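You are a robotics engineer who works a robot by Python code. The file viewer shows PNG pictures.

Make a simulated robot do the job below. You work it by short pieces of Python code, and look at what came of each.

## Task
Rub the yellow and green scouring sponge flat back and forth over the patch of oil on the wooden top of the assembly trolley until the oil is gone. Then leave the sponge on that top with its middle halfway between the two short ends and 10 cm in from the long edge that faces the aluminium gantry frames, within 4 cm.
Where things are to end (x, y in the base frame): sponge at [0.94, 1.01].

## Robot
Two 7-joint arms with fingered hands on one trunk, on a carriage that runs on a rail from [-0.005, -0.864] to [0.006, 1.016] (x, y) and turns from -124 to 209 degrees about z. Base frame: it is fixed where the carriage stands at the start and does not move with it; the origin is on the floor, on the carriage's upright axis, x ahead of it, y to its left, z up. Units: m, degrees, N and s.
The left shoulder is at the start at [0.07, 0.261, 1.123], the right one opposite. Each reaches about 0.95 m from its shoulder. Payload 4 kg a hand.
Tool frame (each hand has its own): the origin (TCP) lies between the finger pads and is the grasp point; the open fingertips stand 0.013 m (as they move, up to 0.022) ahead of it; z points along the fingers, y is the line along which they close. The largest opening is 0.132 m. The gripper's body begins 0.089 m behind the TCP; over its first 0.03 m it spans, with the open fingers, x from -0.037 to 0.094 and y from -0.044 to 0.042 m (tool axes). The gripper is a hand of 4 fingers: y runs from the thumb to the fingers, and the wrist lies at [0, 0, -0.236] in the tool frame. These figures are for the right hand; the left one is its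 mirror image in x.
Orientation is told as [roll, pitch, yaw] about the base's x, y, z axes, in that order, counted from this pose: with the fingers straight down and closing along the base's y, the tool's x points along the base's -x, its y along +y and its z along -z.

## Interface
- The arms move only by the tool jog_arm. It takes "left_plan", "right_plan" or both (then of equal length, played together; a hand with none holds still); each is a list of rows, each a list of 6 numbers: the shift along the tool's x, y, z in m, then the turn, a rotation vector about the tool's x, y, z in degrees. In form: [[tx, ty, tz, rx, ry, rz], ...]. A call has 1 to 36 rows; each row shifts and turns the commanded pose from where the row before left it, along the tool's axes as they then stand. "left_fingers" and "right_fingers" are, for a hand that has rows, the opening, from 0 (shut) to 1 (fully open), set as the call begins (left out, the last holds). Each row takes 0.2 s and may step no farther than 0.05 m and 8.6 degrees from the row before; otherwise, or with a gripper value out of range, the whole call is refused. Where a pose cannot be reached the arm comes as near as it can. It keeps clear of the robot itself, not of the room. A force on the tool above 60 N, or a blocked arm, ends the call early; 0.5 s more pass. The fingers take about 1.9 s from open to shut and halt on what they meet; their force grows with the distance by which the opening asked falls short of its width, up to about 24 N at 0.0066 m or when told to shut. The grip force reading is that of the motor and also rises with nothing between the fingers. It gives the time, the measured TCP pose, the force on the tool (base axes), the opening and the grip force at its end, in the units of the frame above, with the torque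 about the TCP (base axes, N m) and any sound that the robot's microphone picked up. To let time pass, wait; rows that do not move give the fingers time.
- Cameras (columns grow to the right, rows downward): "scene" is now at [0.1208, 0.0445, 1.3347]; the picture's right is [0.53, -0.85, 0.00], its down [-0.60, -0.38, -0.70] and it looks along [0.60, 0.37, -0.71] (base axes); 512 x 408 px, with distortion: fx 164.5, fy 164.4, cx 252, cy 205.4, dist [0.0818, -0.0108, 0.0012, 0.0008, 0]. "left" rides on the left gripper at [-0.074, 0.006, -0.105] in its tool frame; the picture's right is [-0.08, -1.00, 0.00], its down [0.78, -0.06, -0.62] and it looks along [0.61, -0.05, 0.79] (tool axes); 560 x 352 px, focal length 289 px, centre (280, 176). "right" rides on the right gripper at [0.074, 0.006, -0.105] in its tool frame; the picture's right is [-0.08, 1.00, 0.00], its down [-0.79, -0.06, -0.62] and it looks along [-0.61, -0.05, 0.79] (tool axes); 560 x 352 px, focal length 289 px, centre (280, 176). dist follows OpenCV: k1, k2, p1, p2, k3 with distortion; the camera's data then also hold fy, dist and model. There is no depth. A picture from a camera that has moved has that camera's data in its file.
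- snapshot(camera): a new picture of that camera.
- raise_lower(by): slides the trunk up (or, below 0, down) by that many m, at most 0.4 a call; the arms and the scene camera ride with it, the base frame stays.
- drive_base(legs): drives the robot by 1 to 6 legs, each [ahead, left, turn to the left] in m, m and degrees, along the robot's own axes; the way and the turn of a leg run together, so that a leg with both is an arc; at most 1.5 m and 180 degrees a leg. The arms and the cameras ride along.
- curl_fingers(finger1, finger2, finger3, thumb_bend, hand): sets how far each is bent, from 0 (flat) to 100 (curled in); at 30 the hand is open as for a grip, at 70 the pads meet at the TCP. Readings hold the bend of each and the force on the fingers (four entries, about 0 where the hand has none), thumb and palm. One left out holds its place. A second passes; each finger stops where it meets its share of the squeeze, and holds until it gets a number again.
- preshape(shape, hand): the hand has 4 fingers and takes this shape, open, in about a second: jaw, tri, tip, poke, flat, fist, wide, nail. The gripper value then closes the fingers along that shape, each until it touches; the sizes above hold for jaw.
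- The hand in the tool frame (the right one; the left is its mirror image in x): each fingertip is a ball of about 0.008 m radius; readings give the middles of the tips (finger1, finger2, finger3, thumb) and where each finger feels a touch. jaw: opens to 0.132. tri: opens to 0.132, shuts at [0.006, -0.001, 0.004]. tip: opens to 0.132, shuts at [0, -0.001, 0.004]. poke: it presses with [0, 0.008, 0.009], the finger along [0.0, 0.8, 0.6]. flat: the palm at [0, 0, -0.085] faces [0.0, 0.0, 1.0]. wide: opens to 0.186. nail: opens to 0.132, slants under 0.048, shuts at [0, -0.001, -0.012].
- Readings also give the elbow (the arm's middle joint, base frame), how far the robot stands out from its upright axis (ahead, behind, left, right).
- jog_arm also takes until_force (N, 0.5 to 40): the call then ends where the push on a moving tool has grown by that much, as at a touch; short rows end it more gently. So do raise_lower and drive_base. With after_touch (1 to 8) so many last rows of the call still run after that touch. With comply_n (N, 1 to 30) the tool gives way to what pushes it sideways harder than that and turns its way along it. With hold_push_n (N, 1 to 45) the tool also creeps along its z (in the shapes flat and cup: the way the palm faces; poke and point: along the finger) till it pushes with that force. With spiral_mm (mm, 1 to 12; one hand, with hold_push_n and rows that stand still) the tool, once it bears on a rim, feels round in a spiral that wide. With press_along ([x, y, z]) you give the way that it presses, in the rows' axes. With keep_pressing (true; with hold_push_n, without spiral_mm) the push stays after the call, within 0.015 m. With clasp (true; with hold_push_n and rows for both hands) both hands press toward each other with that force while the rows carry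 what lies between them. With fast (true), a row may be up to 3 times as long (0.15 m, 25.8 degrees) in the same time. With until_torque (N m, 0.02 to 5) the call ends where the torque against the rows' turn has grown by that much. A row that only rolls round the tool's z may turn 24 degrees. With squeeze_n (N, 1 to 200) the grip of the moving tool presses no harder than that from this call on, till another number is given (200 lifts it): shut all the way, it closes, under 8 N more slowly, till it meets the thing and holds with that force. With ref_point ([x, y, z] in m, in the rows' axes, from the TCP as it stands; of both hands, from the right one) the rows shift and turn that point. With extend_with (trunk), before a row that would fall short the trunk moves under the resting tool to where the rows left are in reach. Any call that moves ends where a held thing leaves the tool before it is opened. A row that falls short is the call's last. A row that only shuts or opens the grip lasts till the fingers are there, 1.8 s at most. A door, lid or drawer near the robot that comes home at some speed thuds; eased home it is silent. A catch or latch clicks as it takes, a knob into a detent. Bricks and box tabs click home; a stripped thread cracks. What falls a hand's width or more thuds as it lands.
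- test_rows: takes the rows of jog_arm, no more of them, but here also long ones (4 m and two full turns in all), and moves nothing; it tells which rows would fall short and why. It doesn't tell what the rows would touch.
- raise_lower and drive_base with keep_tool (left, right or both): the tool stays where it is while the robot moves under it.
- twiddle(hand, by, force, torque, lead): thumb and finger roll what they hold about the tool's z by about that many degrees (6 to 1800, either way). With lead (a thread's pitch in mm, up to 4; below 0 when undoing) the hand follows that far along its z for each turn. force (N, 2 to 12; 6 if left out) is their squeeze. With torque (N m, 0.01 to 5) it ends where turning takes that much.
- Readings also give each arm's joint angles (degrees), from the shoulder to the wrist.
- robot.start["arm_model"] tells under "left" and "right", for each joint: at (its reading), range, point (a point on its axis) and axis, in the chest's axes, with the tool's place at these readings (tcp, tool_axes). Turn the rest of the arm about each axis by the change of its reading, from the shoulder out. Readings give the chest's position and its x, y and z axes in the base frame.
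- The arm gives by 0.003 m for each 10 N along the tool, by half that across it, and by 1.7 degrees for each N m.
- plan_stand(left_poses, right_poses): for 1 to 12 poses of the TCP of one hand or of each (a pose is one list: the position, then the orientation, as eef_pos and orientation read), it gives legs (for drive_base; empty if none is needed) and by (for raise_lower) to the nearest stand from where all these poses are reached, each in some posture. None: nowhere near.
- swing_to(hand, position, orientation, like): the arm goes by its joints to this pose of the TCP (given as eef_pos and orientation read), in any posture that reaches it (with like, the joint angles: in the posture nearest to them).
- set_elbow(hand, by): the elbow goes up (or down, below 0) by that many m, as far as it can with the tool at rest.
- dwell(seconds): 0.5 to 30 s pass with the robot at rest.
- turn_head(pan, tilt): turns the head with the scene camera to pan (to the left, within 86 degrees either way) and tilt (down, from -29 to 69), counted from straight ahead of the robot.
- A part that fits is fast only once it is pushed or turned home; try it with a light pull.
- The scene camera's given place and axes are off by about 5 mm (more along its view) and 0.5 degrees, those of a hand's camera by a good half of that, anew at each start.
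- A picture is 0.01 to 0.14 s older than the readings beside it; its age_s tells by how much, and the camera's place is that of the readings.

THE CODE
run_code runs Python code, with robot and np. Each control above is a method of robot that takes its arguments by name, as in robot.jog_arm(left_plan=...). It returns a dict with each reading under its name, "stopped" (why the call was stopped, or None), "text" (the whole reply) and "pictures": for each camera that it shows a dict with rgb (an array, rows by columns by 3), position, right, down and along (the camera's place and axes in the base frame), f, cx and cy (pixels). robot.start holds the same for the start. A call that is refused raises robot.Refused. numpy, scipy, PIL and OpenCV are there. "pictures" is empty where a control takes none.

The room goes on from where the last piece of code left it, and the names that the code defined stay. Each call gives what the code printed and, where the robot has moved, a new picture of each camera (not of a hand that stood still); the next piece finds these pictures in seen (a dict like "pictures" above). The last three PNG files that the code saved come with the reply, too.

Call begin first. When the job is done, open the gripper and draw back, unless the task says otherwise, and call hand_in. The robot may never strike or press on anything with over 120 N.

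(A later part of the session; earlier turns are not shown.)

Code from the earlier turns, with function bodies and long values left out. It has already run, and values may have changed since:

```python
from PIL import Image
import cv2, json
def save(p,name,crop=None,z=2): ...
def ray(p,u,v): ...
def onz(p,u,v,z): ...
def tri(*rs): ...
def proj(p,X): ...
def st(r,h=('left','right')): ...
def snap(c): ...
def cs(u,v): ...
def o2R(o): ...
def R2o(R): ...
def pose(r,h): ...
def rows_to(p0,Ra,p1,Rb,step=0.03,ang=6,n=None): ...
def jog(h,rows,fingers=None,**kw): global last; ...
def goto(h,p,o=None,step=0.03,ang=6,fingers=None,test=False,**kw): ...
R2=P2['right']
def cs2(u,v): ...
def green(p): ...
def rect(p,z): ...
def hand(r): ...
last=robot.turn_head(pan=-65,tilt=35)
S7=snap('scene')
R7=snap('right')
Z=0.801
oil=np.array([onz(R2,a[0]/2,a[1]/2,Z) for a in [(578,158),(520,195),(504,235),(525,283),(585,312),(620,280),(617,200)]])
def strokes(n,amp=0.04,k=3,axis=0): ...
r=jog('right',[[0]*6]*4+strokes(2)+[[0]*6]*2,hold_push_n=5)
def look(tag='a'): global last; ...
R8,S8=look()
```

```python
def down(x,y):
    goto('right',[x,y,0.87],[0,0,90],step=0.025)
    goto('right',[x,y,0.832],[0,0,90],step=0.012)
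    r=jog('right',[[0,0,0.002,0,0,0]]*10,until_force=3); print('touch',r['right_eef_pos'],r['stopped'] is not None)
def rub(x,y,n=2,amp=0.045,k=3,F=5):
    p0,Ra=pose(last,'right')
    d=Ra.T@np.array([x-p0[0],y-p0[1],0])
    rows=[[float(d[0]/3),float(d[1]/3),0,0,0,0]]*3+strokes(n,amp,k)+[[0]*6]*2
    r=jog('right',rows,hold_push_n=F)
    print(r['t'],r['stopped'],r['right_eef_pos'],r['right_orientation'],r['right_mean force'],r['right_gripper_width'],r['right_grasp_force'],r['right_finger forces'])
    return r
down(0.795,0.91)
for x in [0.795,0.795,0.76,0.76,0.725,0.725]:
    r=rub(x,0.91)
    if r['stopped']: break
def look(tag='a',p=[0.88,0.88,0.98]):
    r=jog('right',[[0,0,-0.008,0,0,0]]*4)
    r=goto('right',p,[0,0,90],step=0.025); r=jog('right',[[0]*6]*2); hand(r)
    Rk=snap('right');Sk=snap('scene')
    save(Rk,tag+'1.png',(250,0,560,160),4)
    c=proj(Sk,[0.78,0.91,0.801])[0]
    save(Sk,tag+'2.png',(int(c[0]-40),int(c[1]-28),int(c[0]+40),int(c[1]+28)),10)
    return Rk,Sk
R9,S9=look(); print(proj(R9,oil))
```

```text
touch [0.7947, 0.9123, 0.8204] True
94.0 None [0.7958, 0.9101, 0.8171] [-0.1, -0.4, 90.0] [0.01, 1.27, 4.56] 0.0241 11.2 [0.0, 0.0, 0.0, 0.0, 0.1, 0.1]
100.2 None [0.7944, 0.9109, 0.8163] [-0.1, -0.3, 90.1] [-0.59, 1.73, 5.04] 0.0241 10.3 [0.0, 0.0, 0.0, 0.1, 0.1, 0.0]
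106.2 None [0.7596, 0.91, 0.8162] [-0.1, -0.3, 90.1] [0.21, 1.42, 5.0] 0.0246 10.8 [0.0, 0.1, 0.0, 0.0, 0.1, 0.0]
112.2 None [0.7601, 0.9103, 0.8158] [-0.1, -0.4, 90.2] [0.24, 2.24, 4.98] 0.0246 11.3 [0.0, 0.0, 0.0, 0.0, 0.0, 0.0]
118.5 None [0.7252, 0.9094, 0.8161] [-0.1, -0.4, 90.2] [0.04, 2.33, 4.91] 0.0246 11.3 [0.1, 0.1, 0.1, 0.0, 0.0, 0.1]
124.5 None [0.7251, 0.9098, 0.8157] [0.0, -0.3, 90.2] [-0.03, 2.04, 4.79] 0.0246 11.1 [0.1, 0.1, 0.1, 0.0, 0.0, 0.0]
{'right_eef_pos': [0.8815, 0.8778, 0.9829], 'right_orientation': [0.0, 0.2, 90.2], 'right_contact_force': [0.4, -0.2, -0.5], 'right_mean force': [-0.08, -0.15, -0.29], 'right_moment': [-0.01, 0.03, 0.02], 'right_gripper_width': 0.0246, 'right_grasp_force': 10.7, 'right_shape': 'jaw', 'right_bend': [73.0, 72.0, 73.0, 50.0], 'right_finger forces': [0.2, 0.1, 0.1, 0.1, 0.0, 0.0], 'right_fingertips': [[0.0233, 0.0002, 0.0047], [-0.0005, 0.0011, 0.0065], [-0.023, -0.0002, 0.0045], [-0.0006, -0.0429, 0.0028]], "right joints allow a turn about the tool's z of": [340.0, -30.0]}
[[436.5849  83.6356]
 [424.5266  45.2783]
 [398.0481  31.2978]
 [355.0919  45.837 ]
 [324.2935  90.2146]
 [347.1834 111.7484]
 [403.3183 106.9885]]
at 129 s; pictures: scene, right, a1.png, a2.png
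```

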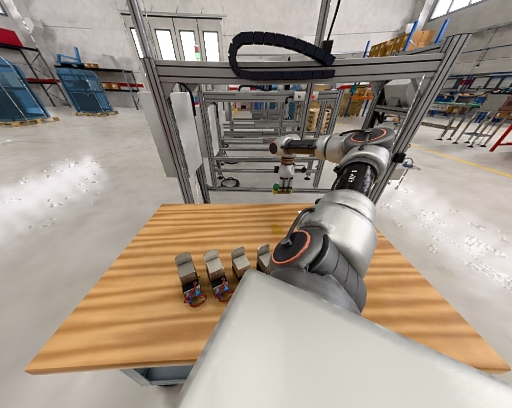

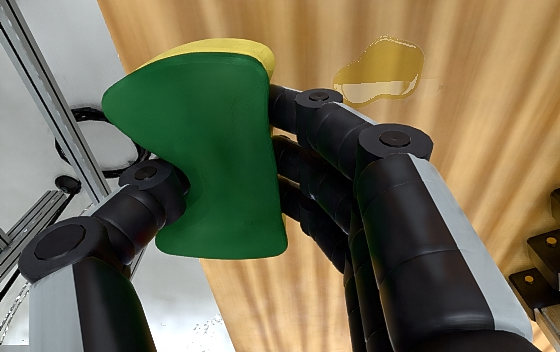

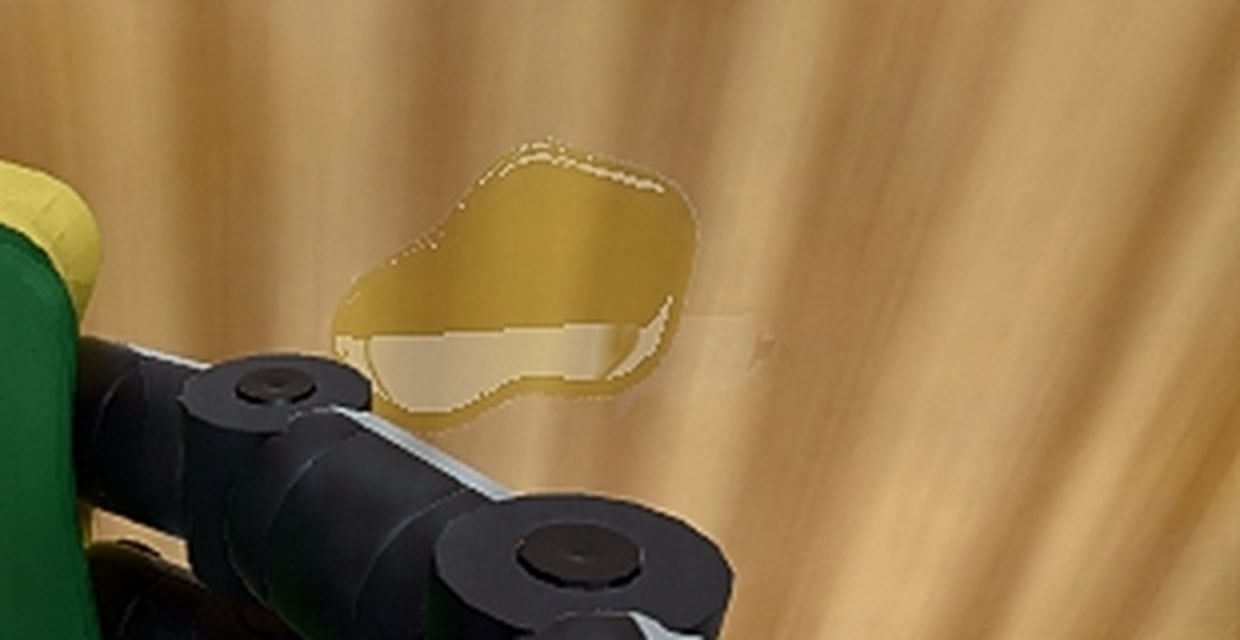

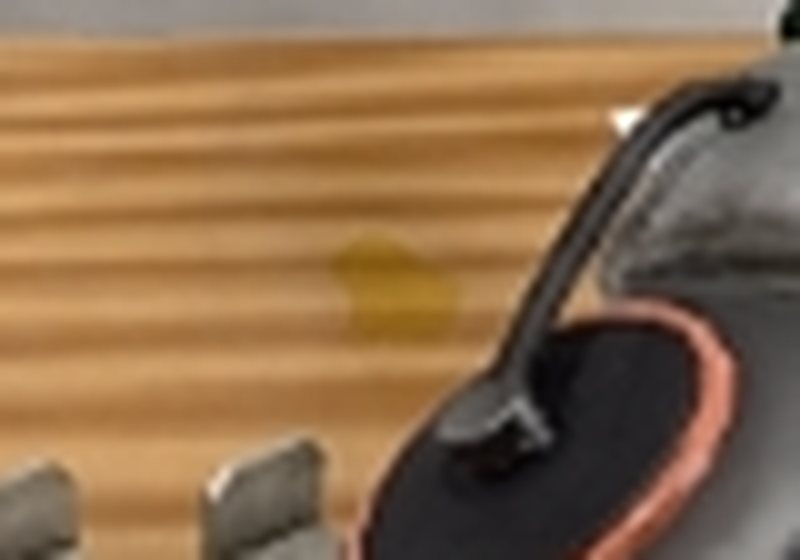

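```python
def ortho(p,x0=0.68,x1=0.90,y0=0.80,y1=1.02,res=0.0005,z=0.801):
    xs=np.arange(x1,x0,-res);ys=np.arange(y1,y0,-res)
    X,Y=np.meshgrid(xs,ys,indexing='ij')
    uv=proj(p,np.stack([X.ravel(),Y.ravel(),np.full(X.size,z)],1)).astype(np.float32)-0.5
    return cv2.remap(p['rgb'],uv[:,0].reshape(X.shape),uv[:,1].reshape(X.shape),cv2.INTER_CUBIC)
Image.fromarray(np.hstack([ortho(R2),ortho(R8),ortho(R9)])).save('a.png')
def col(p,x,y):
    u,v=proj(p,[x,y,0.801])[0]; u=int(u);v=int(v)
    return p['rgb'][max(v-2,0):v+3,u-2:u+3].reshape(-1,3).mean(0).round() if v>0 else None
for x in [0.76,0.775,0.79,0.805]:
    print(x,[ (col(p,x,0.905),col(p,x,0.965)) for p in (R2,R8)],col(R9,x,0.905),col(R9,x,0.85))
```

```text
0.76 [(array([137., 118.,  64.]), array([161., 126.,  82.])), (array([131., 104.,  41.]), array([150., 117.,  76.]))] [151. 117.  41.] [149. 111.  66.]
0.775 [(array([142., 119.,  51.]), array([182., 151., 107.])), (array([155., 123.,  51.]), array([173., 143., 101.]))] [173. 139.  55.] [176. 144.  95.]
0.79 [(array([135., 113.,  48.]), array([163., 129.,  88.])), (array([149., 118.,  46.]), array([159., 127.,  87.]))] [163. 128.  48.] [173. 141.  94.]
0.805 [(array([119.,  93.,  37.]), array([147., 110.,  67.])), (array([130.,  96.,  35.]), array([135., 102.,  62.]))] [145. 108.  37.] [146. 109.  65.]
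at 129 s; pictures: a.png
```

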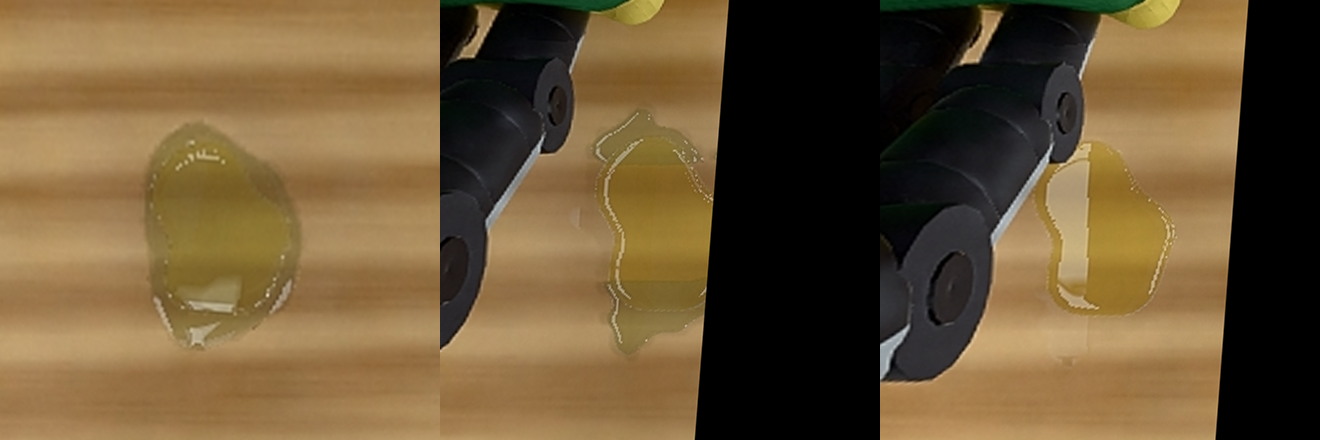

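```python
down(0.76,0.91)
r=jog('right',[[0]*6]*10,fingers=0.85); hand(r)
r=goto('right',[0.775,0.91,0.86],[0,0,90],step=0.01); r=jog('right',[[0]*6]*2); st(r,['right'])
Rk=snap('right'); save(Rk,'a.png',None,2)
for z in [0.83,0.833,0.836]: print(z,rect(Rk,z))
```

```text
touch [0.7634, 0.9107, 0.8198] True
{'right_eef_pos': [0.7635, 0.9107, 0.8193], 'right_orientation': [0.4, 0.1, 90.2], 'right_contact_force': [-1.3, 0.0, -0.1], 'right_mean force': [-0.08, 0.1, 0.32], 'right_moment': [0.0, 0.0, 0.0], 'right_gripper_width': 0.1123, 'right_grasp_force': 0.0, 'right_shape': 'jaw', 'right_bend': [36.0, 36.0, 36.0, 36.0], 'right_finger forces': [0.0, 0.1, 0.0, 0.1, 0.0, 0.1], 'right_fingertips': [[0.0225, 0.0644, 0.0048], [0.0, 0.0632, 0.0048], [-0.0231, 0.0641, 0.0047], [0.0, -0.0669, 0.0041]], "right joints allow a turn about the tool's z of": [290.0, -50.0]}
t 138.8 stopped None base [0.0085, 1.0117, 64.2] chest [0.0078, 1.0138, 1.1921]
right [0.7761, 0.9093, 0.8609] [-0.2, 0.1, 90.1] F [0.3, 0.1, 0.1] M [-0.03, 0.03, -0.01] w 0.1123 g 0.1 q [44.0, 114.9, -79.5, 109.6, 97.8, -54.0, -122.0] elb [0.547, 0.7323, 1.2857]
0.83 (array([778.4, 913.4]), array([98.6, 66.7]), 88.7)
0.833 (array([778.2, 911.6]), array([96.4, 65.2]), 88.7)
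0.836 (array([778. , 909.9]), array([94.3, 63.7]), 88.7)
at 139 s; pictures: scene, right, a.png
```

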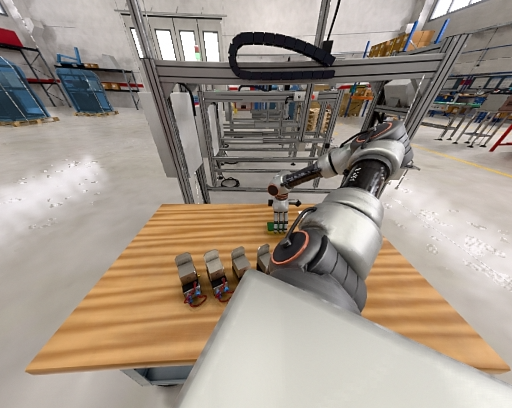

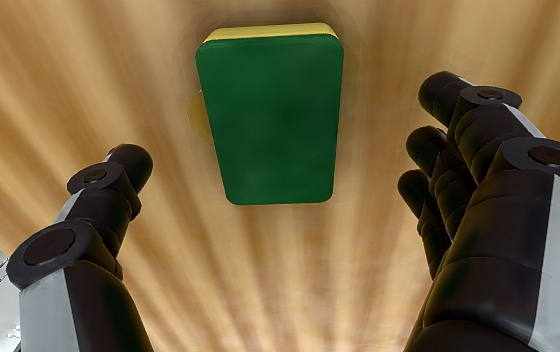

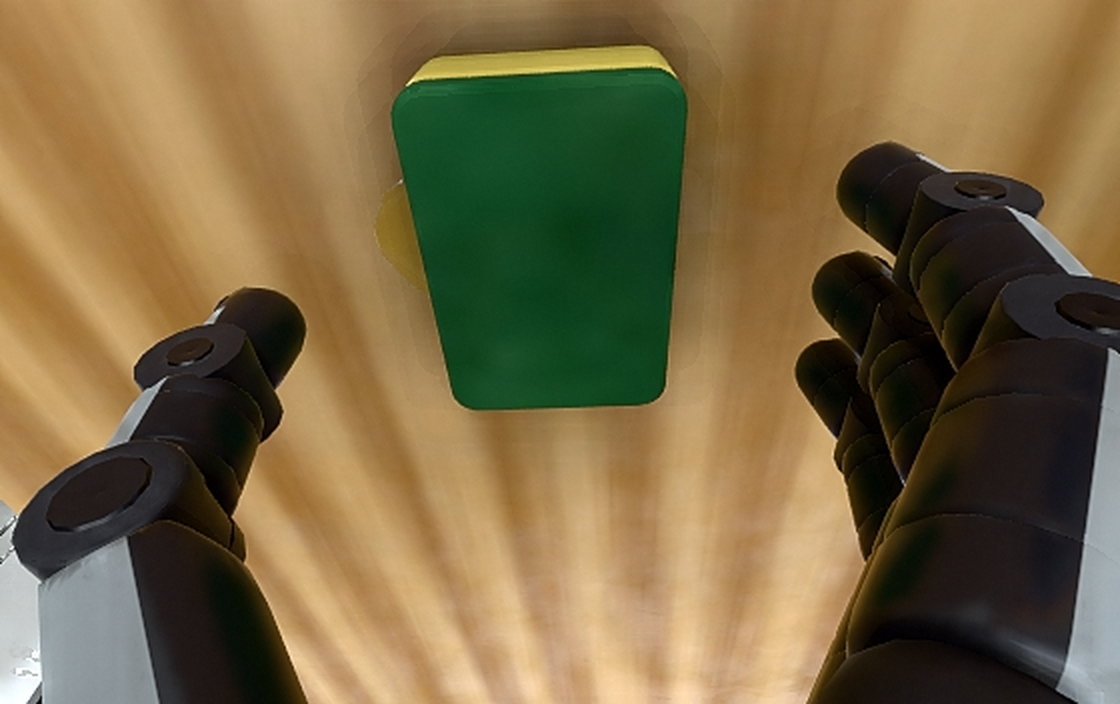

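```python
r=goto('right',[0.778,0.911,0.85],[0,0,89],step=0.01,fingers=0.66); r=jog('right',[[0]*6]*2)
r=goto('right',[0.778,0.911,0.829],[0,0,89],step=0.007); r=jog('right',[[0]*6]*2); st(r,['right'])
r=jog('right',[[0]*6]*10,fingers=0.0,squeeze_n=16)
last=robot.dwell(seconds=3); hand(last)
for i in range(7):
    r=jog('right',[[0,0,0.002,0,0,0]]+[[0]*6]*4)
    print(r['right_eef_pos'],r['right_mean force'],r['right_gripper_width'],r['right_grasp_force'],r['right_finger forces'],[t[2] for t in r['right_fingertips']])
    if r['right_mean force'][2]>11: break
save(snap('right'),'a.png',None,2)
```

```text
t 142.0 stopped None base [0.0085, 1.0117, 64.2] chest [0.0078, 1.0138, 1.1921]
right [0.7785, 0.9118, 0.8316] [0.3, -0.4, 88.9] F [0.0, 0.4, -0.8] M [0.01, 0.0, -0.02] w 0.0865 g 0.1 q [43.1, 111.9, -82.1, 107.1, 97.3, -50.7, -121.0] elb [0.5634, 0.7411, 1.2726]
{'right_eef_pos': [0.7777, 0.911, 0.8327], 'right_orientation': [0.1, -0.5, 88.8], 'right_contact_force': [0.0, 0.4, 4.3], 'right_mean force': [-0.46, -0.08, 3.61], 'right_moment': [-0.01, -0.13, 0.04], 'right_gripper_width': 0.0214, 'right_grasp_force': 16.1, 'right_shape': 'jaw', 'right_bend': [74.0, 74.0, 74.0, 51.0], 'right_finger forces': [0.0, 0.1, 0.0, 0.0, 0.0, 0.1], 'right_fingertips': [[0.023, -0.0014, 0.0036], [-0.0004, -0.0023, 0.004], [-0.0224, -0.0033, 0.0046], [-0.0002, -0.0393, 0.0029]]}
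[0.7778, 0.9118, 0.831] [-0.6, 0.13, 5.53] 0.0214 16.6 [0.1, 0.0, 0.0, 0.1, 0.0, 0.1] [0.0036, 0.004, 0.0046, 0.0029]
[0.7778, 0.9119, 0.8302] [-0.07, -0.25, 6.99] 0.0214 16.0 [0.0, 0.0, 0.0, 0.0, 0.0, 0.0] [0.0036, 0.004, 0.0046, 0.0029]
[0.7784, 0.9113, 0.8284] [-0.73, 0.81, 8.27] 0.0214 15.8 [0.0, 0.0, 0.0, 0.0, 0.0, 0.0] [0.0036, 0.004, 0.0046, 0.0029]
[0.7783, 0.9102, 0.8284] [-0.82, 1.23, 9.34] 0.022 16.7 [0.1, 0.1, 0.0, 0.0, 0.1, 0.0] [0.0036, 0.004, 0.0046, 0.0029]
[0.7772, 0.9117, 0.8263] [-1.17, 1.05, 11.06] 0.022 16.2 [0.0, 0.1, 0.1, 0.1, 0.0, 0.1] [0.0036, 0.004, 0.0046, 0.0029]
at 154 s; pictures: scene, right, a.png
```

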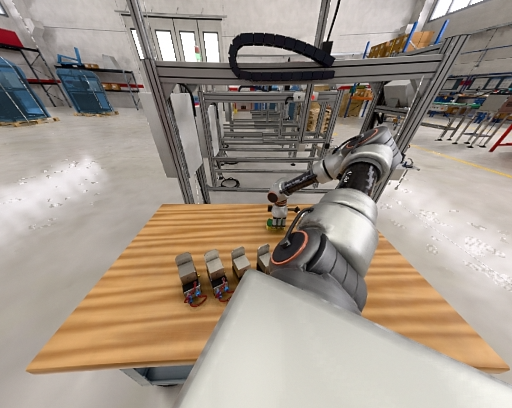

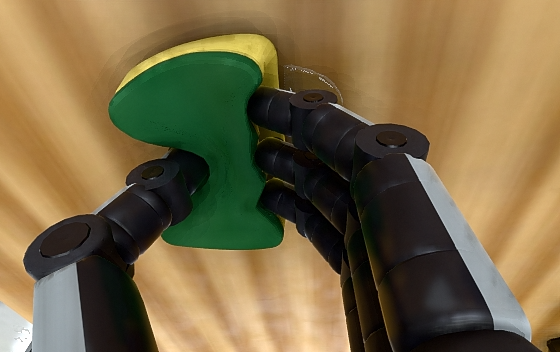

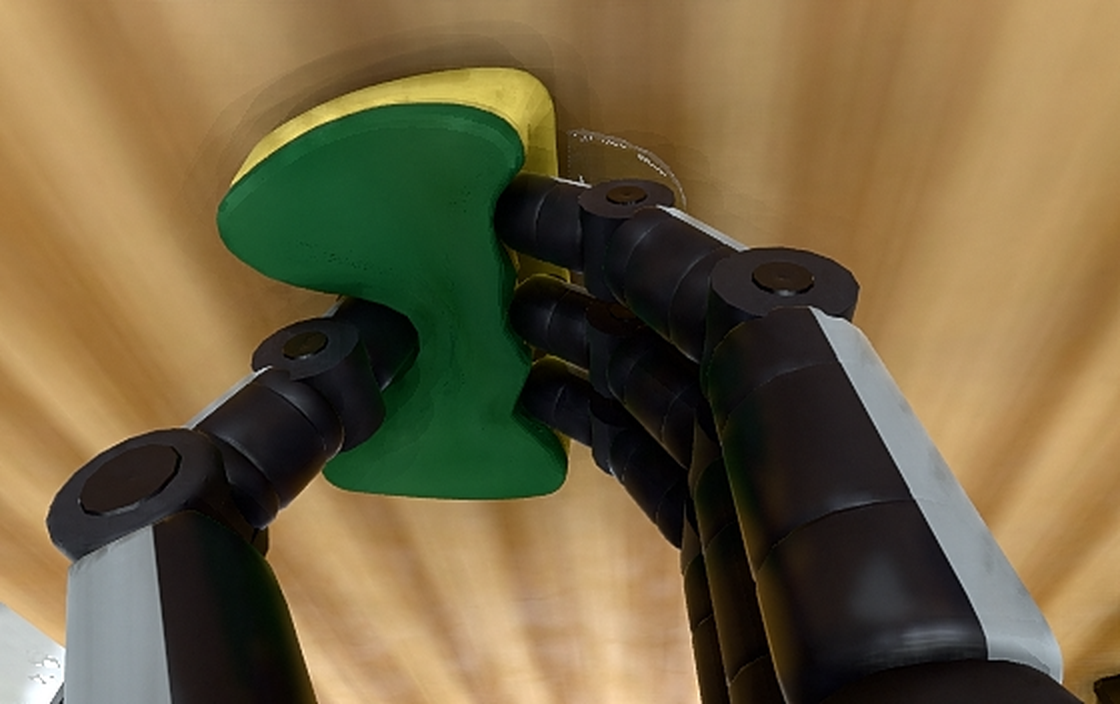

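```python
r=rub(0.782,0.91,n=2,amp=0.04,F=12)
save(snap('right'),'a.png',None,1.5)
if not r['stopped'] and r['right_grasp_force']>10:
    r=rub(0.752,0.91,n=2,amp=0.04,F=12)
    # slide aside to see the spot
    r=jog('right',[[-0.015,0,0,0,0,0]]*2+[[0,-0.0125,0,0,0,0]]*6+[[0]*6]*2,hold_push_n=4); hand(r)
    save(snap('right'),'b.png',None,2)
```

```text
160.2 None [0.7837, 0.9124, 0.824] [-0.5, -0.8, 89.1] [-0.07, 4.89, 11.78] 0.0221 15.9 [0.0, 0.0, 0.0, 0.0, 0.0, 0.0]
166.3 None [0.7514, 0.9098, 0.8245] [-0.4, -0.5, 89.4] [0.36, 4.89, 12.17] 0.0221 16.1 [0.0, 0.0, 0.0, 0.1, 0.1, 0.0]
{'right_eef_pos': [0.8249, 0.9355, 0.8309], 'right_orientation': [0.2, -0.3, 88.9], 'right_contact_force': [-3.2, 0.1, 7.2], 'right_mean force': [-3.11, -0.22, 6.7], 'right_moment': [0.0, -0.08, 0.0], 'right_gripper_width': 0.0204, 'right_grasp_force': 16.2, 'right_shape': 'jaw', 'right_bend': [74.0, 73.0, 74.0, 52.0], 'right_finger forces': [0.1, 0.1, 0.1, 0.0, 0.1, 0.1], 'right_fingertips': [[0.0229, -0.0019, 0.0035], [0.0003, -0.0015, 0.0055], [-0.0227, -0.0013, 0.0039], [0.0009, -0.0382, 0.0028]], "right joints allow a turn about the tool's z of": [300.0, -40.0]}
at 168 s; pictures: scene, right, a.png, b.png
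```

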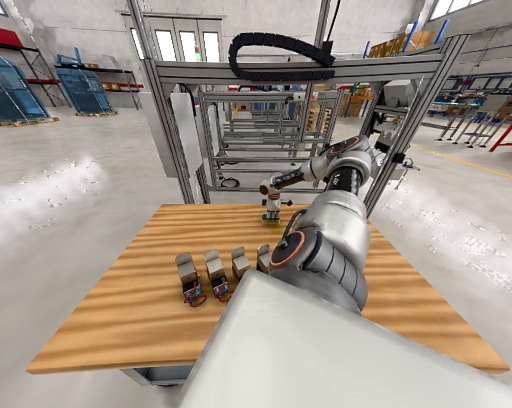

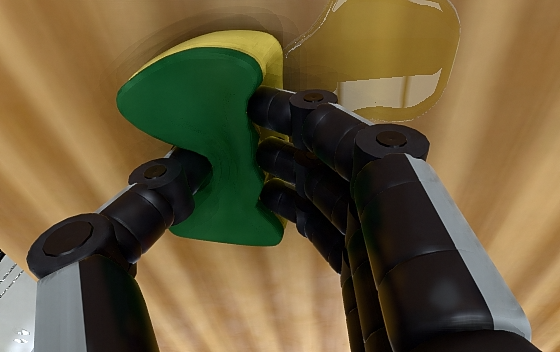

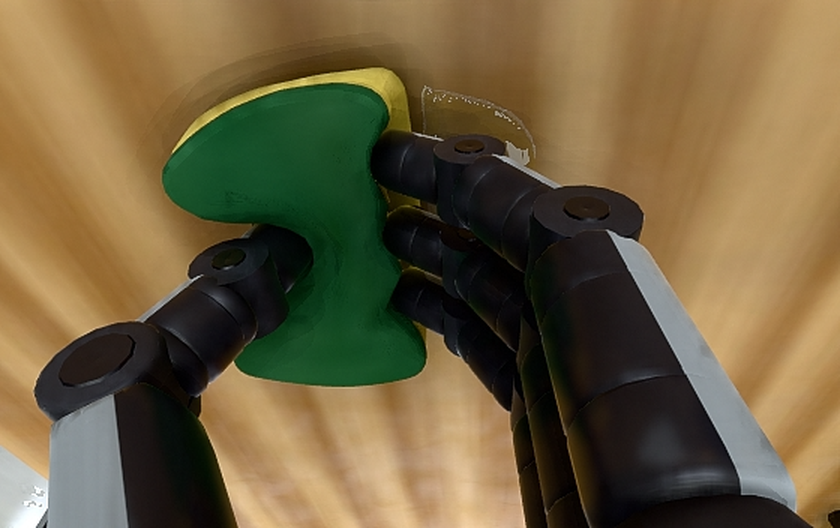

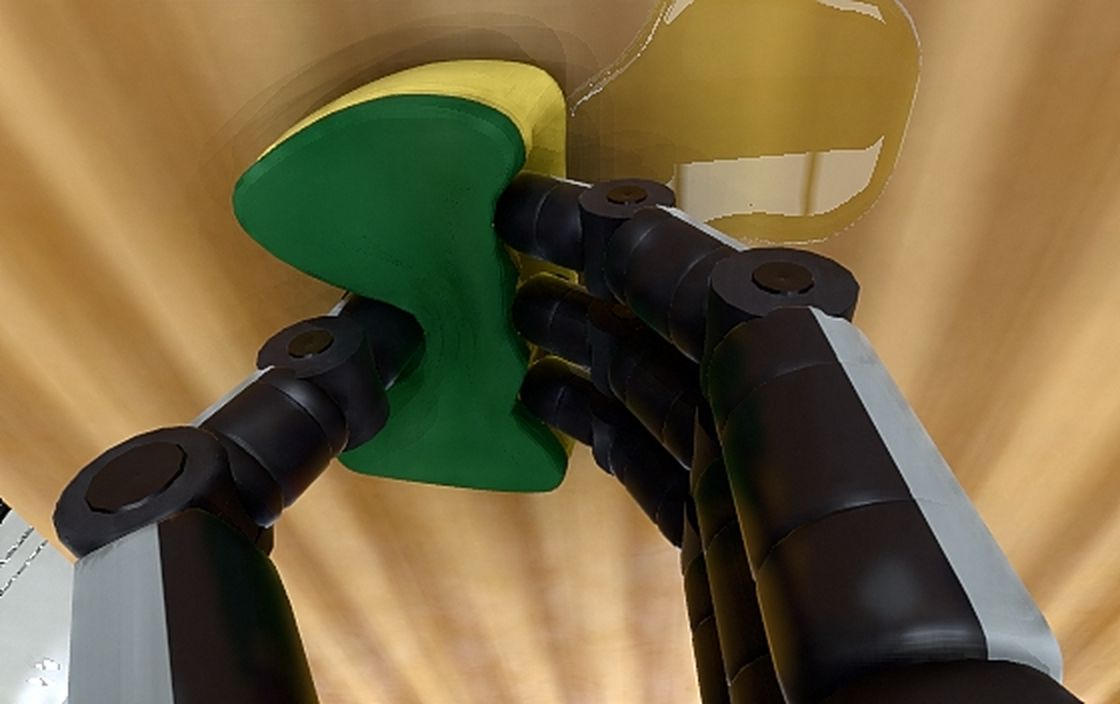

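```python
R10=snap('right')
Image.fromarray(np.hstack([ortho(R9),ortho(R10)])).save('a.png')
def tint(p,pts,yref):
    for x,y in pts:
        a=col(p,x,y);b=col(p,x,yref)
        if a is None or b is None: print(x,y,None); continue
        print(x,y,a,b,'b/r',round(a[2]/a[0],3),round(b[2]/b[0],3),'ratio',round(a[2]/a[0]/(b[2]/b[0]),3))
pts=[(0.755,0.905),(0.765,0.905),(0.775,0.905),(0.785,0.905)]
tint(R9,pts,0.86); tint(R10,pts,0.96)
tint(R8,pts,0.96)
```

```text
0.755 0.905 [152. 116.  42.] [149. 111.  68.] b/r 0.276 0.456 ratio 0.605
0.765 0.905 [154. 119.  42.] [153. 116.  69.] b/r 0.273 0.451 ratio 0.605
0.775 0.905 [173. 139.  55.] [177. 143.  96.] b/r 0.318 0.542 ratio 0.586
0.785 0.905 [168. 135.  51.] [173. 140.  93.] b/r 0.304 0.538 ratio 0.565
0.755 0.905 [150. 116.  43.] [132. 135. 139.] b/r 0.287 1.053 ratio 0.272
0.765 0.905 [148. 115.  41.] [38. 30. 29.] b/r 0.277 0.763 ratio 0.363
0.775 0.905 [162. 131.  52.] [14. 13. 19.] b/r 0.321 1.357 ratio 0.237
0.785 0.905 [151. 122.  44.] [12. 14.  8.] b/r 0.291 0.667 ratio 0.437
0.755 0.905 [123. 101.  45.] [145. 109.  69.] b/r 0.366 0.476 ratio 0.769
0.765 0.905 [137. 106.  39.] [154. 121.  80.] b/r 0.285 0.519 ratio 0.548
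0.775 0.905 [155. 123.  51.] [170. 140.  99.] b/r 0.329 0.582 ratio 0.565
0.785 0.905 [152. 122.  49.] [164. 133.  91.] b/r 0.322 0.555 ratio 0.581
at 168 s; pictures: a.png
```

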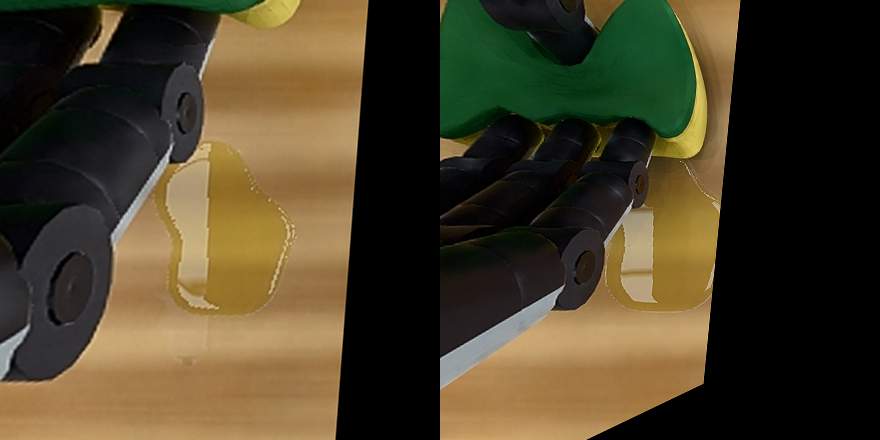

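```python
def slide(x,y,F=4,step=0.0125,tail=2):
    p0,Ra=pose(last,'right')
    d=Ra.T@np.array([x-p0[0],y-p0[1],0]); n=int(max(1,np.ceil(np.linalg.norm(d)/step)))
    return jog('right',[[float(d[0]/n),float(d[1]/n),0,0,0,0]]*n+[[0]*6]*tail,hold_push_n=F)
r=slide(0.765,0.91,F=8)
r=jog('right',[[0]*6]*8,hold_push_n=18); hand(r)
for i in range(4):
    r=rub(0.765,0.91,n=2,amp=0.055,F=18)
    if r['stopped'] or r['right_grasp_force']<10: break
r=jog('right',[[0]*6]*6,hold_push_n=5)
r=slide(0.835,0.925,F=4); hand(r)
R11=snap('right'); save(R11,'a.png',None,2); tint(R11,pts,0.96)
```

```text
{'right_eef_pos': [0.7688, 0.9107, 0.8232], 'right_orientation': [-0.8, -0.4, 89.1], 'right_contact_force': [2.4, 1.3, 15.2], 'right_mean force': [2.6, 1.15, 12.57], 'right_moment': [-0.03, -0.46, 0.04], 'right_gripper_width': 0.0218, 'right_grasp_force': 15.5, 'right_shape': 'jaw', 'right_bend': [74.0, 74.0, 74.0, 51.0], 'right_finger forces': [0.0, 0.0, 0.1, 0.1, 0.0, 0.1], 'right_fingertips': [[0.0233, -0.0036, 0.0039], [0.0003, -0.0023, 0.0042], [-0.0235, -0.0033, 0.0043], [0.0006, -0.0404, 0.003]], "right joints allow a turn about the tool's z of": [290.0, -50.0]}
178.2 None [0.7632, 0.9132, 0.8189] [-0.9, -0.7, 89.5] [0.11, 8.03, 17.95] 0.0224 16.4 [0.0, 0.1, 0.0, 0.0, 0.1, 0.0]
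184.2 None [0.7647, 0.9091, 0.8188] [-0.9, -0.7, 89.5] [0.5, 7.69, 17.79] 0.0225 16.0 [0.1, 0.0, 0.0, 0.0, 0.1, 0.0]
190.3 None [0.7657, 0.9118, 0.82] [-0.9, -0.7, 89.5] [0.04, 7.08, 18.34] 0.0225 16.5 [0.0, 0.0, 0.1, 0.0, 0.1, 0.0]
196.3 None [0.7657, 0.9094, 0.82] [-0.9, -0.7, 89.5] [0.46, 7.63, 17.31] 0.0226 16.5 [0.0, 0.0, 0.0, 0.0, 0.0, 0.0]
{'right_eef_pos': [0.8341, 0.923, 0.8296], 'right_orientation': [0.2, -0.3, 89.0], 'right_contact_force': [-2.9, -1.8, 7.2], 'right_mean force': [-2.95, -1.16, 6.77], 'right_moment': [-0.01, -0.1, -0.03], 'right_gripper_width': 0.0209, 'right_grasp_force': 15.9, 'right_shape': 'jaw', 'right_bend': [74.0, 73.0, 74.0, 52.0], 'right_finger forces': [0.1, 0.1, 0.0, 0.0, 0.1, 0.0], 'right_fingertips': [[0.0225, -0.0024, 0.0039], [-0.0002, -0.0008, 0.0054], [-0.0231, -0.0019, 0.0048], [-0.0001, -0.0391, 0.0027]], "right joints allow a turn about the tool's z of": [330.0, -40.0]}
0.755 0.905 [142. 107.  35.] [146. 153. 157.] b/r 0.246 1.075 ratio 0.229
0.765 0.905 [142. 108.  36.] [33. 27. 28.] b/r 0.254 0.848 ratio 0.299
0.775 0.905 [184. 164. 119.] [27. 21. 21.] b/r 0.647 0.778 ratio 0.832
0.785 0.905 [177. 160. 121.] [10. 14.  9.] b/r 0.684 0.9 ratio 0.76
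at 200 s; pictures: scene, right, a.png
```

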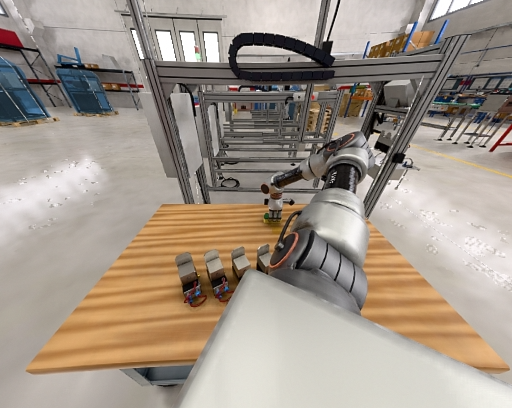

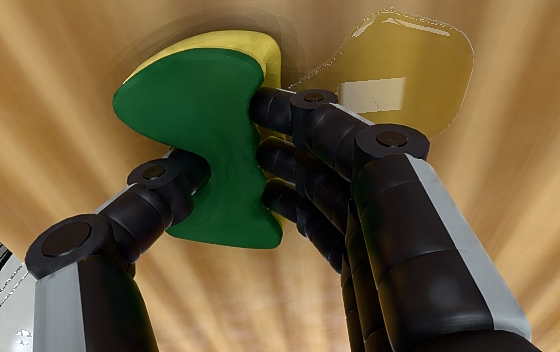

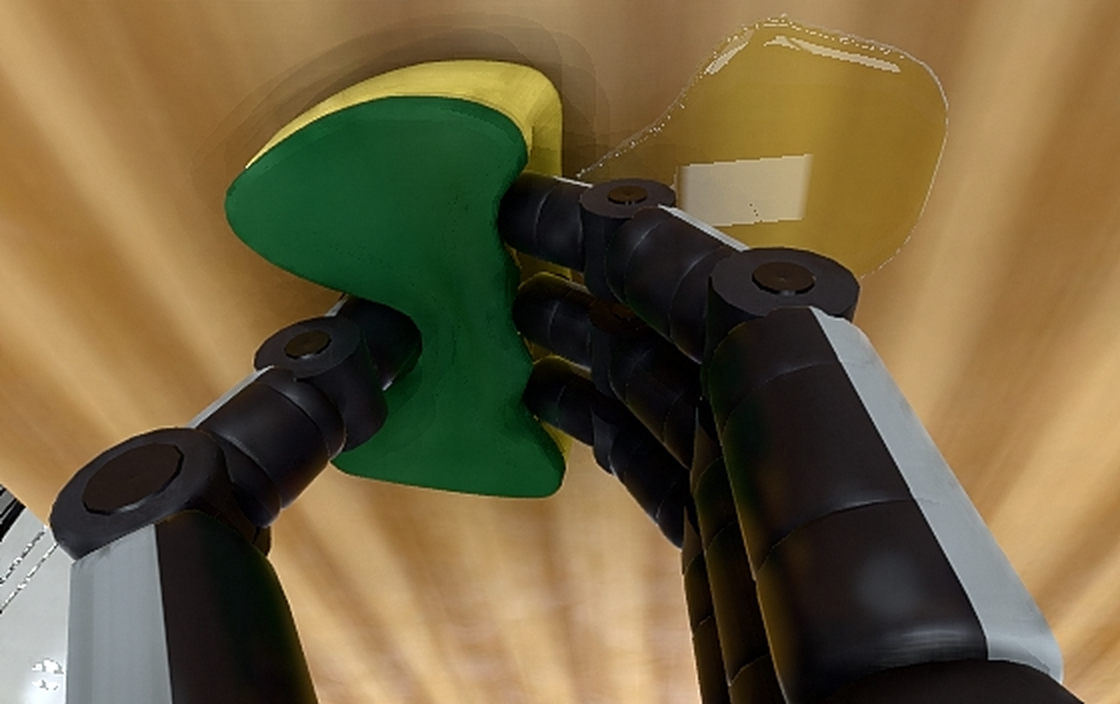

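```python
r=slide(0.90,1.01,F=3,tail=4); hand(r)
r=jog('right',[[0,0,-0.001,0,0,0]]*2+[[0]*6]*8,fingers=0.85); hand(r)
r=jog('right',[[0,0,-0.015,0,0,0]]*4,fingers=1.0)
r=goto('right',[0.78,0.86,0.90],[0,0,90],step=0.02); r=jog('right',[[0]*6]*2); st(r,['right'])
R12=snap('right'); save(R12,'a.png',None,2.4)
Image.fromarray(ortho(R12,res=0.00025)).save('b.png')
```

```text
{'right_eef_pos': [0.9013, 1.0106, 0.8344], 'right_orientation': [0.2, -0.3, 89.0], 'right_contact_force': [-0.8, -2.0, 4.6], 'right_mean force': [-1.04, -2.1, 4.65], 'right_moment': [-0.04, -0.09, -0.04], 'right_gripper_width': 0.0203, 'right_grasp_force': 15.4, 'right_shape': 'jaw', 'right_bend': [74.0, 73.0, 74.0, 52.0], 'right_finger forces': [0.0, 0.1, 0.0, 0.0, 0.0, 0.1], 'right_fingertips': [[0.0225, -0.0024, 0.0039], [-0.0002, -0.0008, 0.0054], [-0.0233, -0.0026, 0.0039], [0.0002, -0.038, 0.0024]], "right joints allow a turn about the tool's z of": [300.0, -40.0]}
{'right_eef_pos': [0.9001, 1.0116, 0.8344], 'right_orientation': [0.4, -0.2, 89.1], 'right_contact_force': [-0.6, -0.5, -0.3], 'right_mean force': [0.02, -0.17, 0.06], 'right_moment': [0.0, 0.0, 0.02], 'right_gripper_width': 0.1121, 'right_grasp_force': 0.1, 'right_shape': 'jaw', 'right_bend': [36.0, 36.0, 36.0, 36.0], 'right_finger forces': [0.0, 0.0, 0.0, 0.0, 0.1, 0.1], 'right_fingertips': [[0.0225, 0.0641, 0.0069], [0.0002, 0.0644, 0.0046], [-0.0233, 0.0642, 0.0046], [0.0, -0.0659, 0.0036]], "right joints allow a turn about the tool's z of": [300.0, -40.0]}
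t 208.7 stopped None base [0.0085, 1.0117, 64.2] chest [0.0064, 1.0128, 1.191]
right [0.7799, 0.86, 0.8996] [-0.1, -0.1, 89.9] F [0.2, -0.2, 0.5] M [-0.01, 0.0, 0.01] w 0.1316 g 0.0 q [37.5, 121.9, -76.1, 107.6, 108.2, -52.2, -133.0] elb [0.53, 0.7288, 1.3302]
at 209 s; pictures: scene, right, a.png, b.png
```

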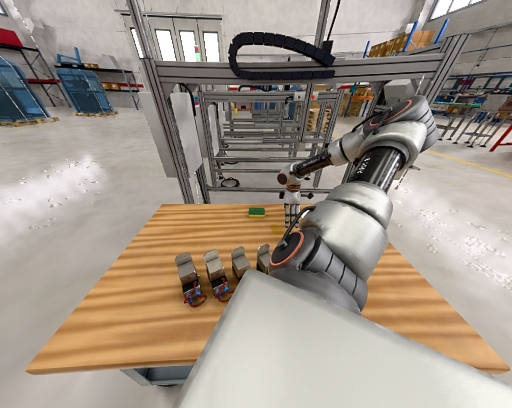

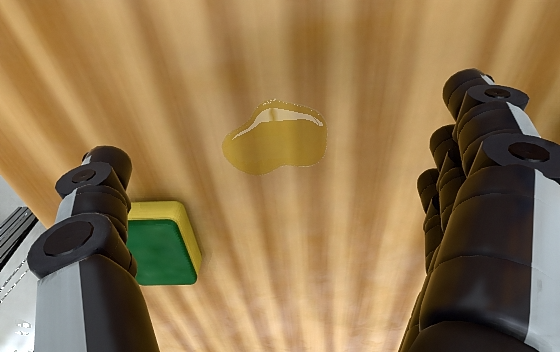

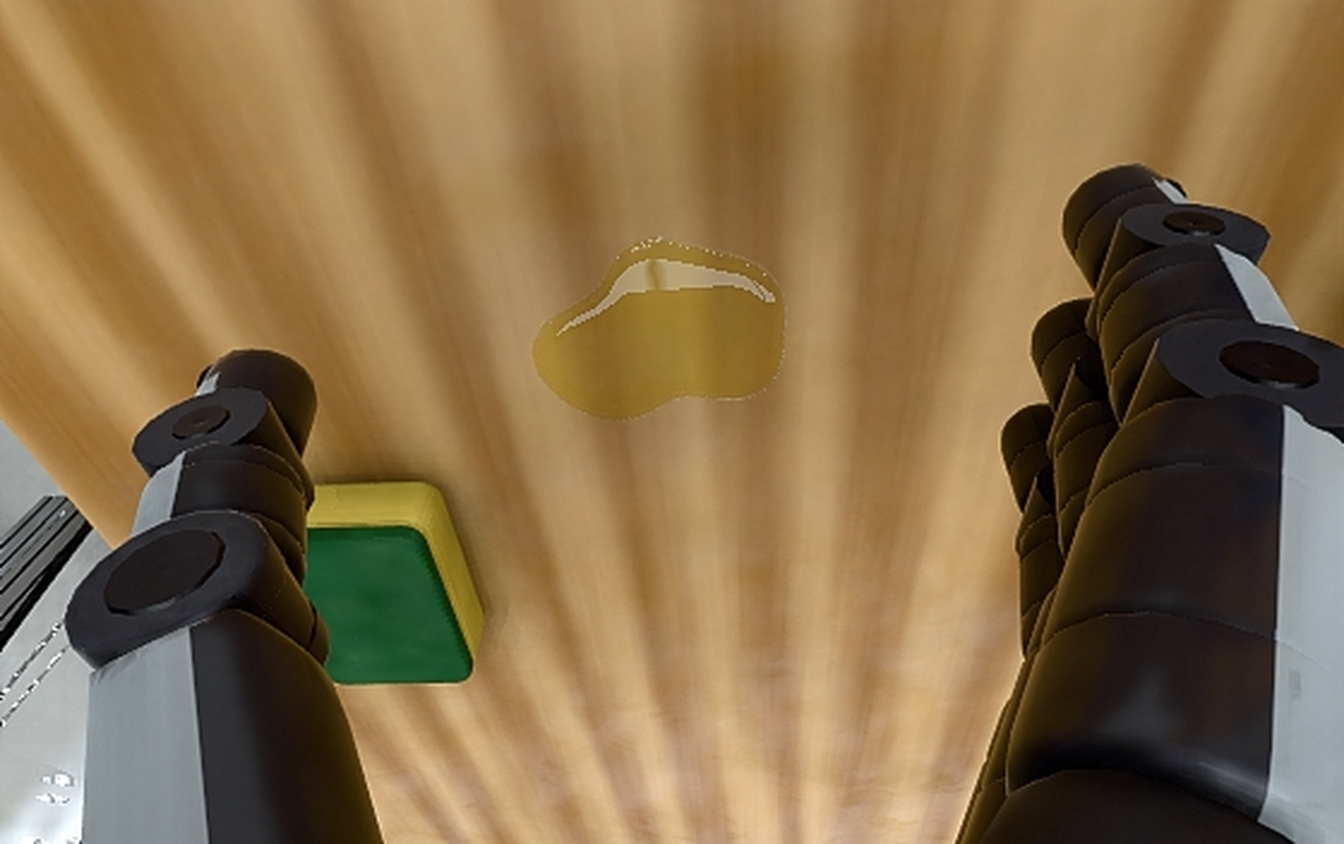

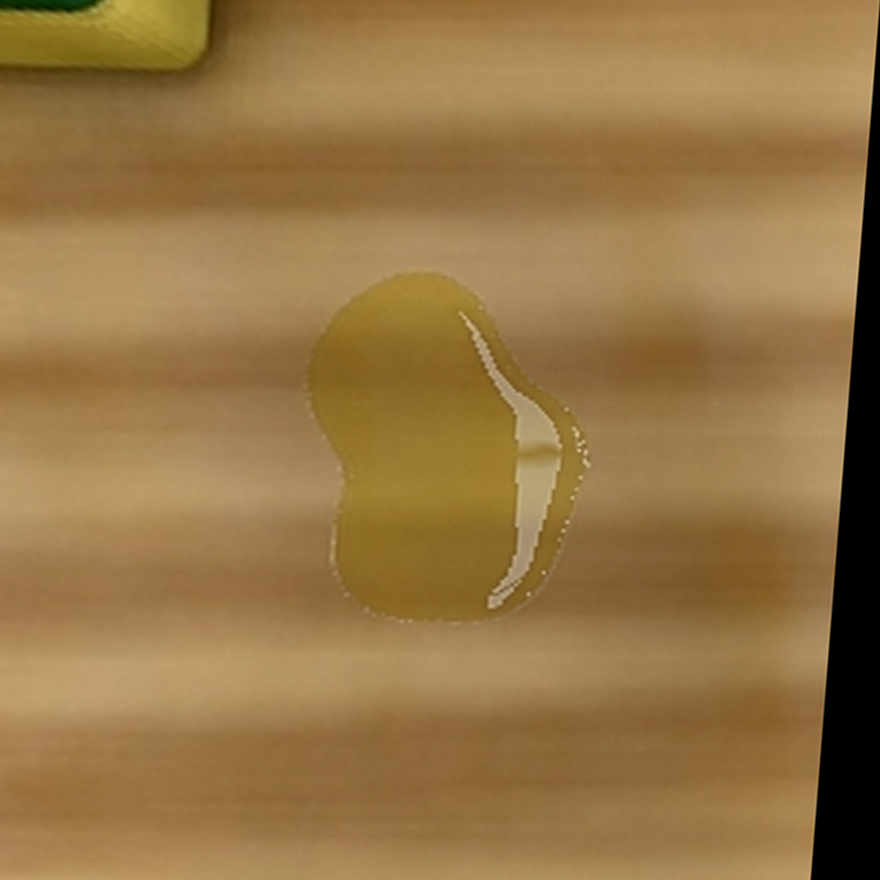

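```python
Image.fromarray(np.hstack([ortho(R2,0.70,0.86,0.84,0.98,res=0.00025),ortho(R12,0.70,0.86,0.84,0.98,res=0.00025)])).save('a.png')
```

```text
at 209 s; pictures: a.png
```

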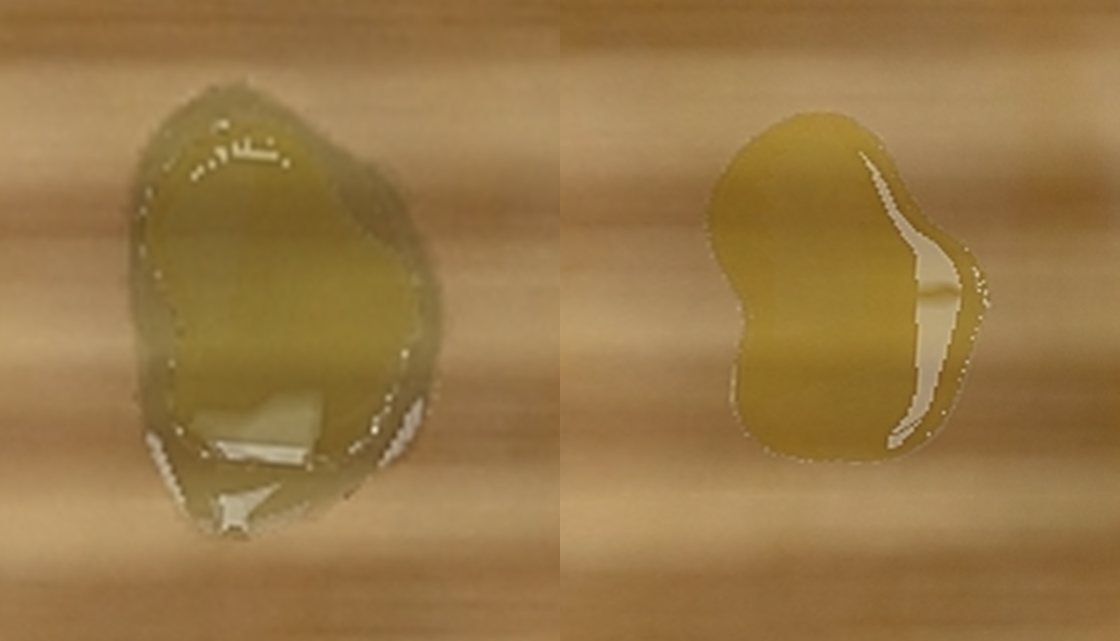

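```python
def pick(x,y,zg=0.826,sq=13,yaw=90):
    global last
    r=goto('right',[x,y,0.88],[0,0,yaw],step=0.02,fingers=0.75); r=jog('right',[[0]*6]*2)
    Rk=snap('right'); c,w,a=rect(Rk,0.834); print('sponge',c,w,a)
    x,y=c/1000
    # heading of the long side
    ang=a if w[0]>w[1] else a+90
    ang=(ang-yaw+90)%180-90+yaw
    r=goto('right',[x,y,0.85],[0,0,ang],step=0.01,fingers=0.68); r=jog('right',[[0]*6]*2)
    r=goto('right',[x,y,zg],[0,0,ang],step=0.007); r=jog('right',[[0]*6]*3)
    r=goto('right',[x,y,zg],[0,0,ang],step=0.007); r=jog('right',[[0]*6]*2)
    r=jog('right',[[0]*6]*10,fingers=0.0,squeeze_n=sq)
    last=robot.dwell(seconds=3); hand(last)
pick(0.915,1.01)
r=jog('right',[[0,0,-0.005,0,0,0]]*4+[[0]*6]*2); hand(r)
```

```text
sponge [ 915.6 1010.7] [96.1 65. ] 88.0
{'right_eef_pos': [0.9154, 1.0126, 0.8259], 'right_orientation': [0.0, -0.1, 87.7], 'right_contact_force': [0.6, 0.3, 2.4], 'right_mean force': [0.09, -0.06, 1.81], 'right_moment': [0.0, -0.08, 0.02], 'right_gripper_width': 0.0255, 'right_grasp_force': 13.2, 'right_shape': 'jaw', 'right_bend': [73.0, 73.0, 73.0, 50.0], 'right_finger forces': [0.0, 0.0, 0.0, 0.1, 0.1, 0.1], 'right_fingertips': [[0.0231, 0.0, 0.0038], [-0.0002, 0.0001, 0.0056], [-0.0232, -0.0012, 0.0047], [0.0003, -0.0431, 0.0024]]}
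{'right_eef_pos': [0.9158, 1.0093, 0.8463], 'right_orientation': [0.1, -0.1, 87.7], 'right_contact_force': [0.2, 1.2, 0.0], 'right_mean force': [0.0, 0.18, -0.33], 'right_moment': [0.03, 0.01, -0.01], 'right_gripper_width': 0.0253, 'right_grasp_force': 13.2, 'right_shape': 'jaw', 'right_bend': [73.0, 73.0, 73.0, 50.0], 'right_finger forces': [0.1, 0.1, 0.0, 0.0, 0.0, 0.0], 'right_fingertips': [[0.0231, 0.0, 0.0038], [-0.0002, 0.0001, 0.0056], [-0.0232, -0.0012, 0.0047], [0.0003, -0.0431, 0.0024]], "right joints allow a turn about the tool's z of": [300.0, -40.0]}
at 225 s; pictures: scene, right
```

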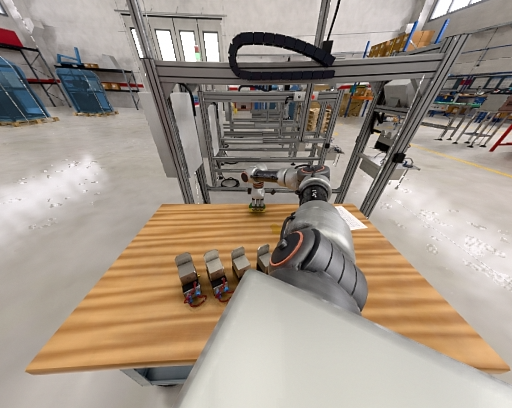

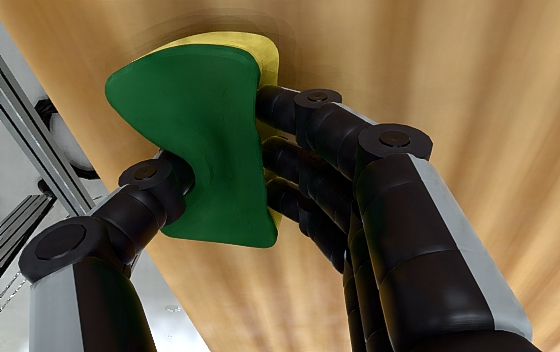

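```python
def down(x,y,z=0.836,yaw=90):
    goto('right',[x,y,0.87],[0,0,yaw],step=0.025)
    goto('right',[x,y,z],[0,0,yaw],step=0.012)
    r=jog('right',[[0,0,0.002,0,0,0]]*10,until_force=3); print('touch',r['right_eef_pos'],r['stopped'] is not None)
def rub(x,y,n=2,amp=0.045,k=3,F=5,axis=0):
    p0,Ra=pose(last,'right')
    d=Ra.T@np.array([x-p0[0],y-p0[1],0])
    rows=[[float(d[0]/3),float(d[1]/3),0,0,0,0]]*3+strokes(n,amp,k,axis)+[[0]*6]*2
    r=jog('right',rows,hold_push_n=F)
    print(r['t'],r['stopped'],r['right_eef_pos'],r['right_orientation'],r['right_mean force'],r['right_gripper_width'],r['right_grasp_force'],r['right_finger forces'])
    return r
down(0.77,0.91)
r=jog('right',[[0]*6]*8,hold_push_n=9)
r=rub(0.77,0.91,n=1,amp=0.07,k=4,F=9,axis=1)
for y in [0.90,0.90,0.93,0.93]:
    r=rub(0.77,y,n=3,amp=0.07,k=2,F=9,axis=1)
    if r['stopped'] or r['right_grasp_force']<8: break
R13,S13=look()
```

```text
touch [0.7724, 0.9152, 0.8288] True
235.4 None [0.7702, 0.91, 0.8188] [-0.5, 0.1, 89.7] [4.08, -0.04, 8.83] 0.025 12.8 [0.1, 0.0, 0.1, 0.0, 0.0, 0.0]
241.6 None [0.7711, 0.8993, 0.819] [-0.5, 0.1, 89.7] [2.75, 0.42, 8.66] 0.025 12.0 [0.0, 0.0, 0.0, 0.1, 0.0, 0.0]
247.6 None [0.7701, 0.8998, 0.8179] [-0.5, 0.1, 89.7] [2.9, -0.21, 9.11] 0.025 12.7 [0.0, 0.0, 0.1, 0.1, 0.1, 0.0]
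253.6 None [0.7701, 0.9313, 0.8179] [-0.5, 0.1, 89.7] [2.97, -0.13, 9.08] 0.025 13.3 [0.0, 0.0, 0.0, 0.0, 0.0, 0.0]
259.6 None [0.7693, 0.9299, 0.8165] [-0.5, 0.0, 89.7] [2.83, -0.52, 9.14] 0.025 13.6 [0.0, 0.0, 0.1, 0.0, 0.0, 0.0]
{'right_eef_pos': [0.883, 0.8811, 0.9827], 'right_orientation': [0.3, -0.2, 90.2], 'right_contact_force': [-0.7, -0.1, -1.0], 'right_mean force': [0.13, 0.27, -0.46], 'right_moment': [0.0, -0.04, 0.0], 'right_gripper_width': 0.0239, 'right_grasp_force': 13.1, 'right_shape': 'jaw', 'right_bend': [73.0, 73.0, 73.0, 50.0], 'right_finger forces': [0.0, 0.0, 0.0, 0.0, 0.0, 0.1], 'right_fingertips': [[0.0226, -0.001, 0.0046], [0.0005, 0.0003, 0.0045], [-0.0227, -0.0011, 0.0046], [0.0004, -0.042, 0.0027]], "right joints allow a turn about the tool's z of": [340.0, -30.0]}
at 263 s; pictures: scene, right, a1.png, a2.png
```

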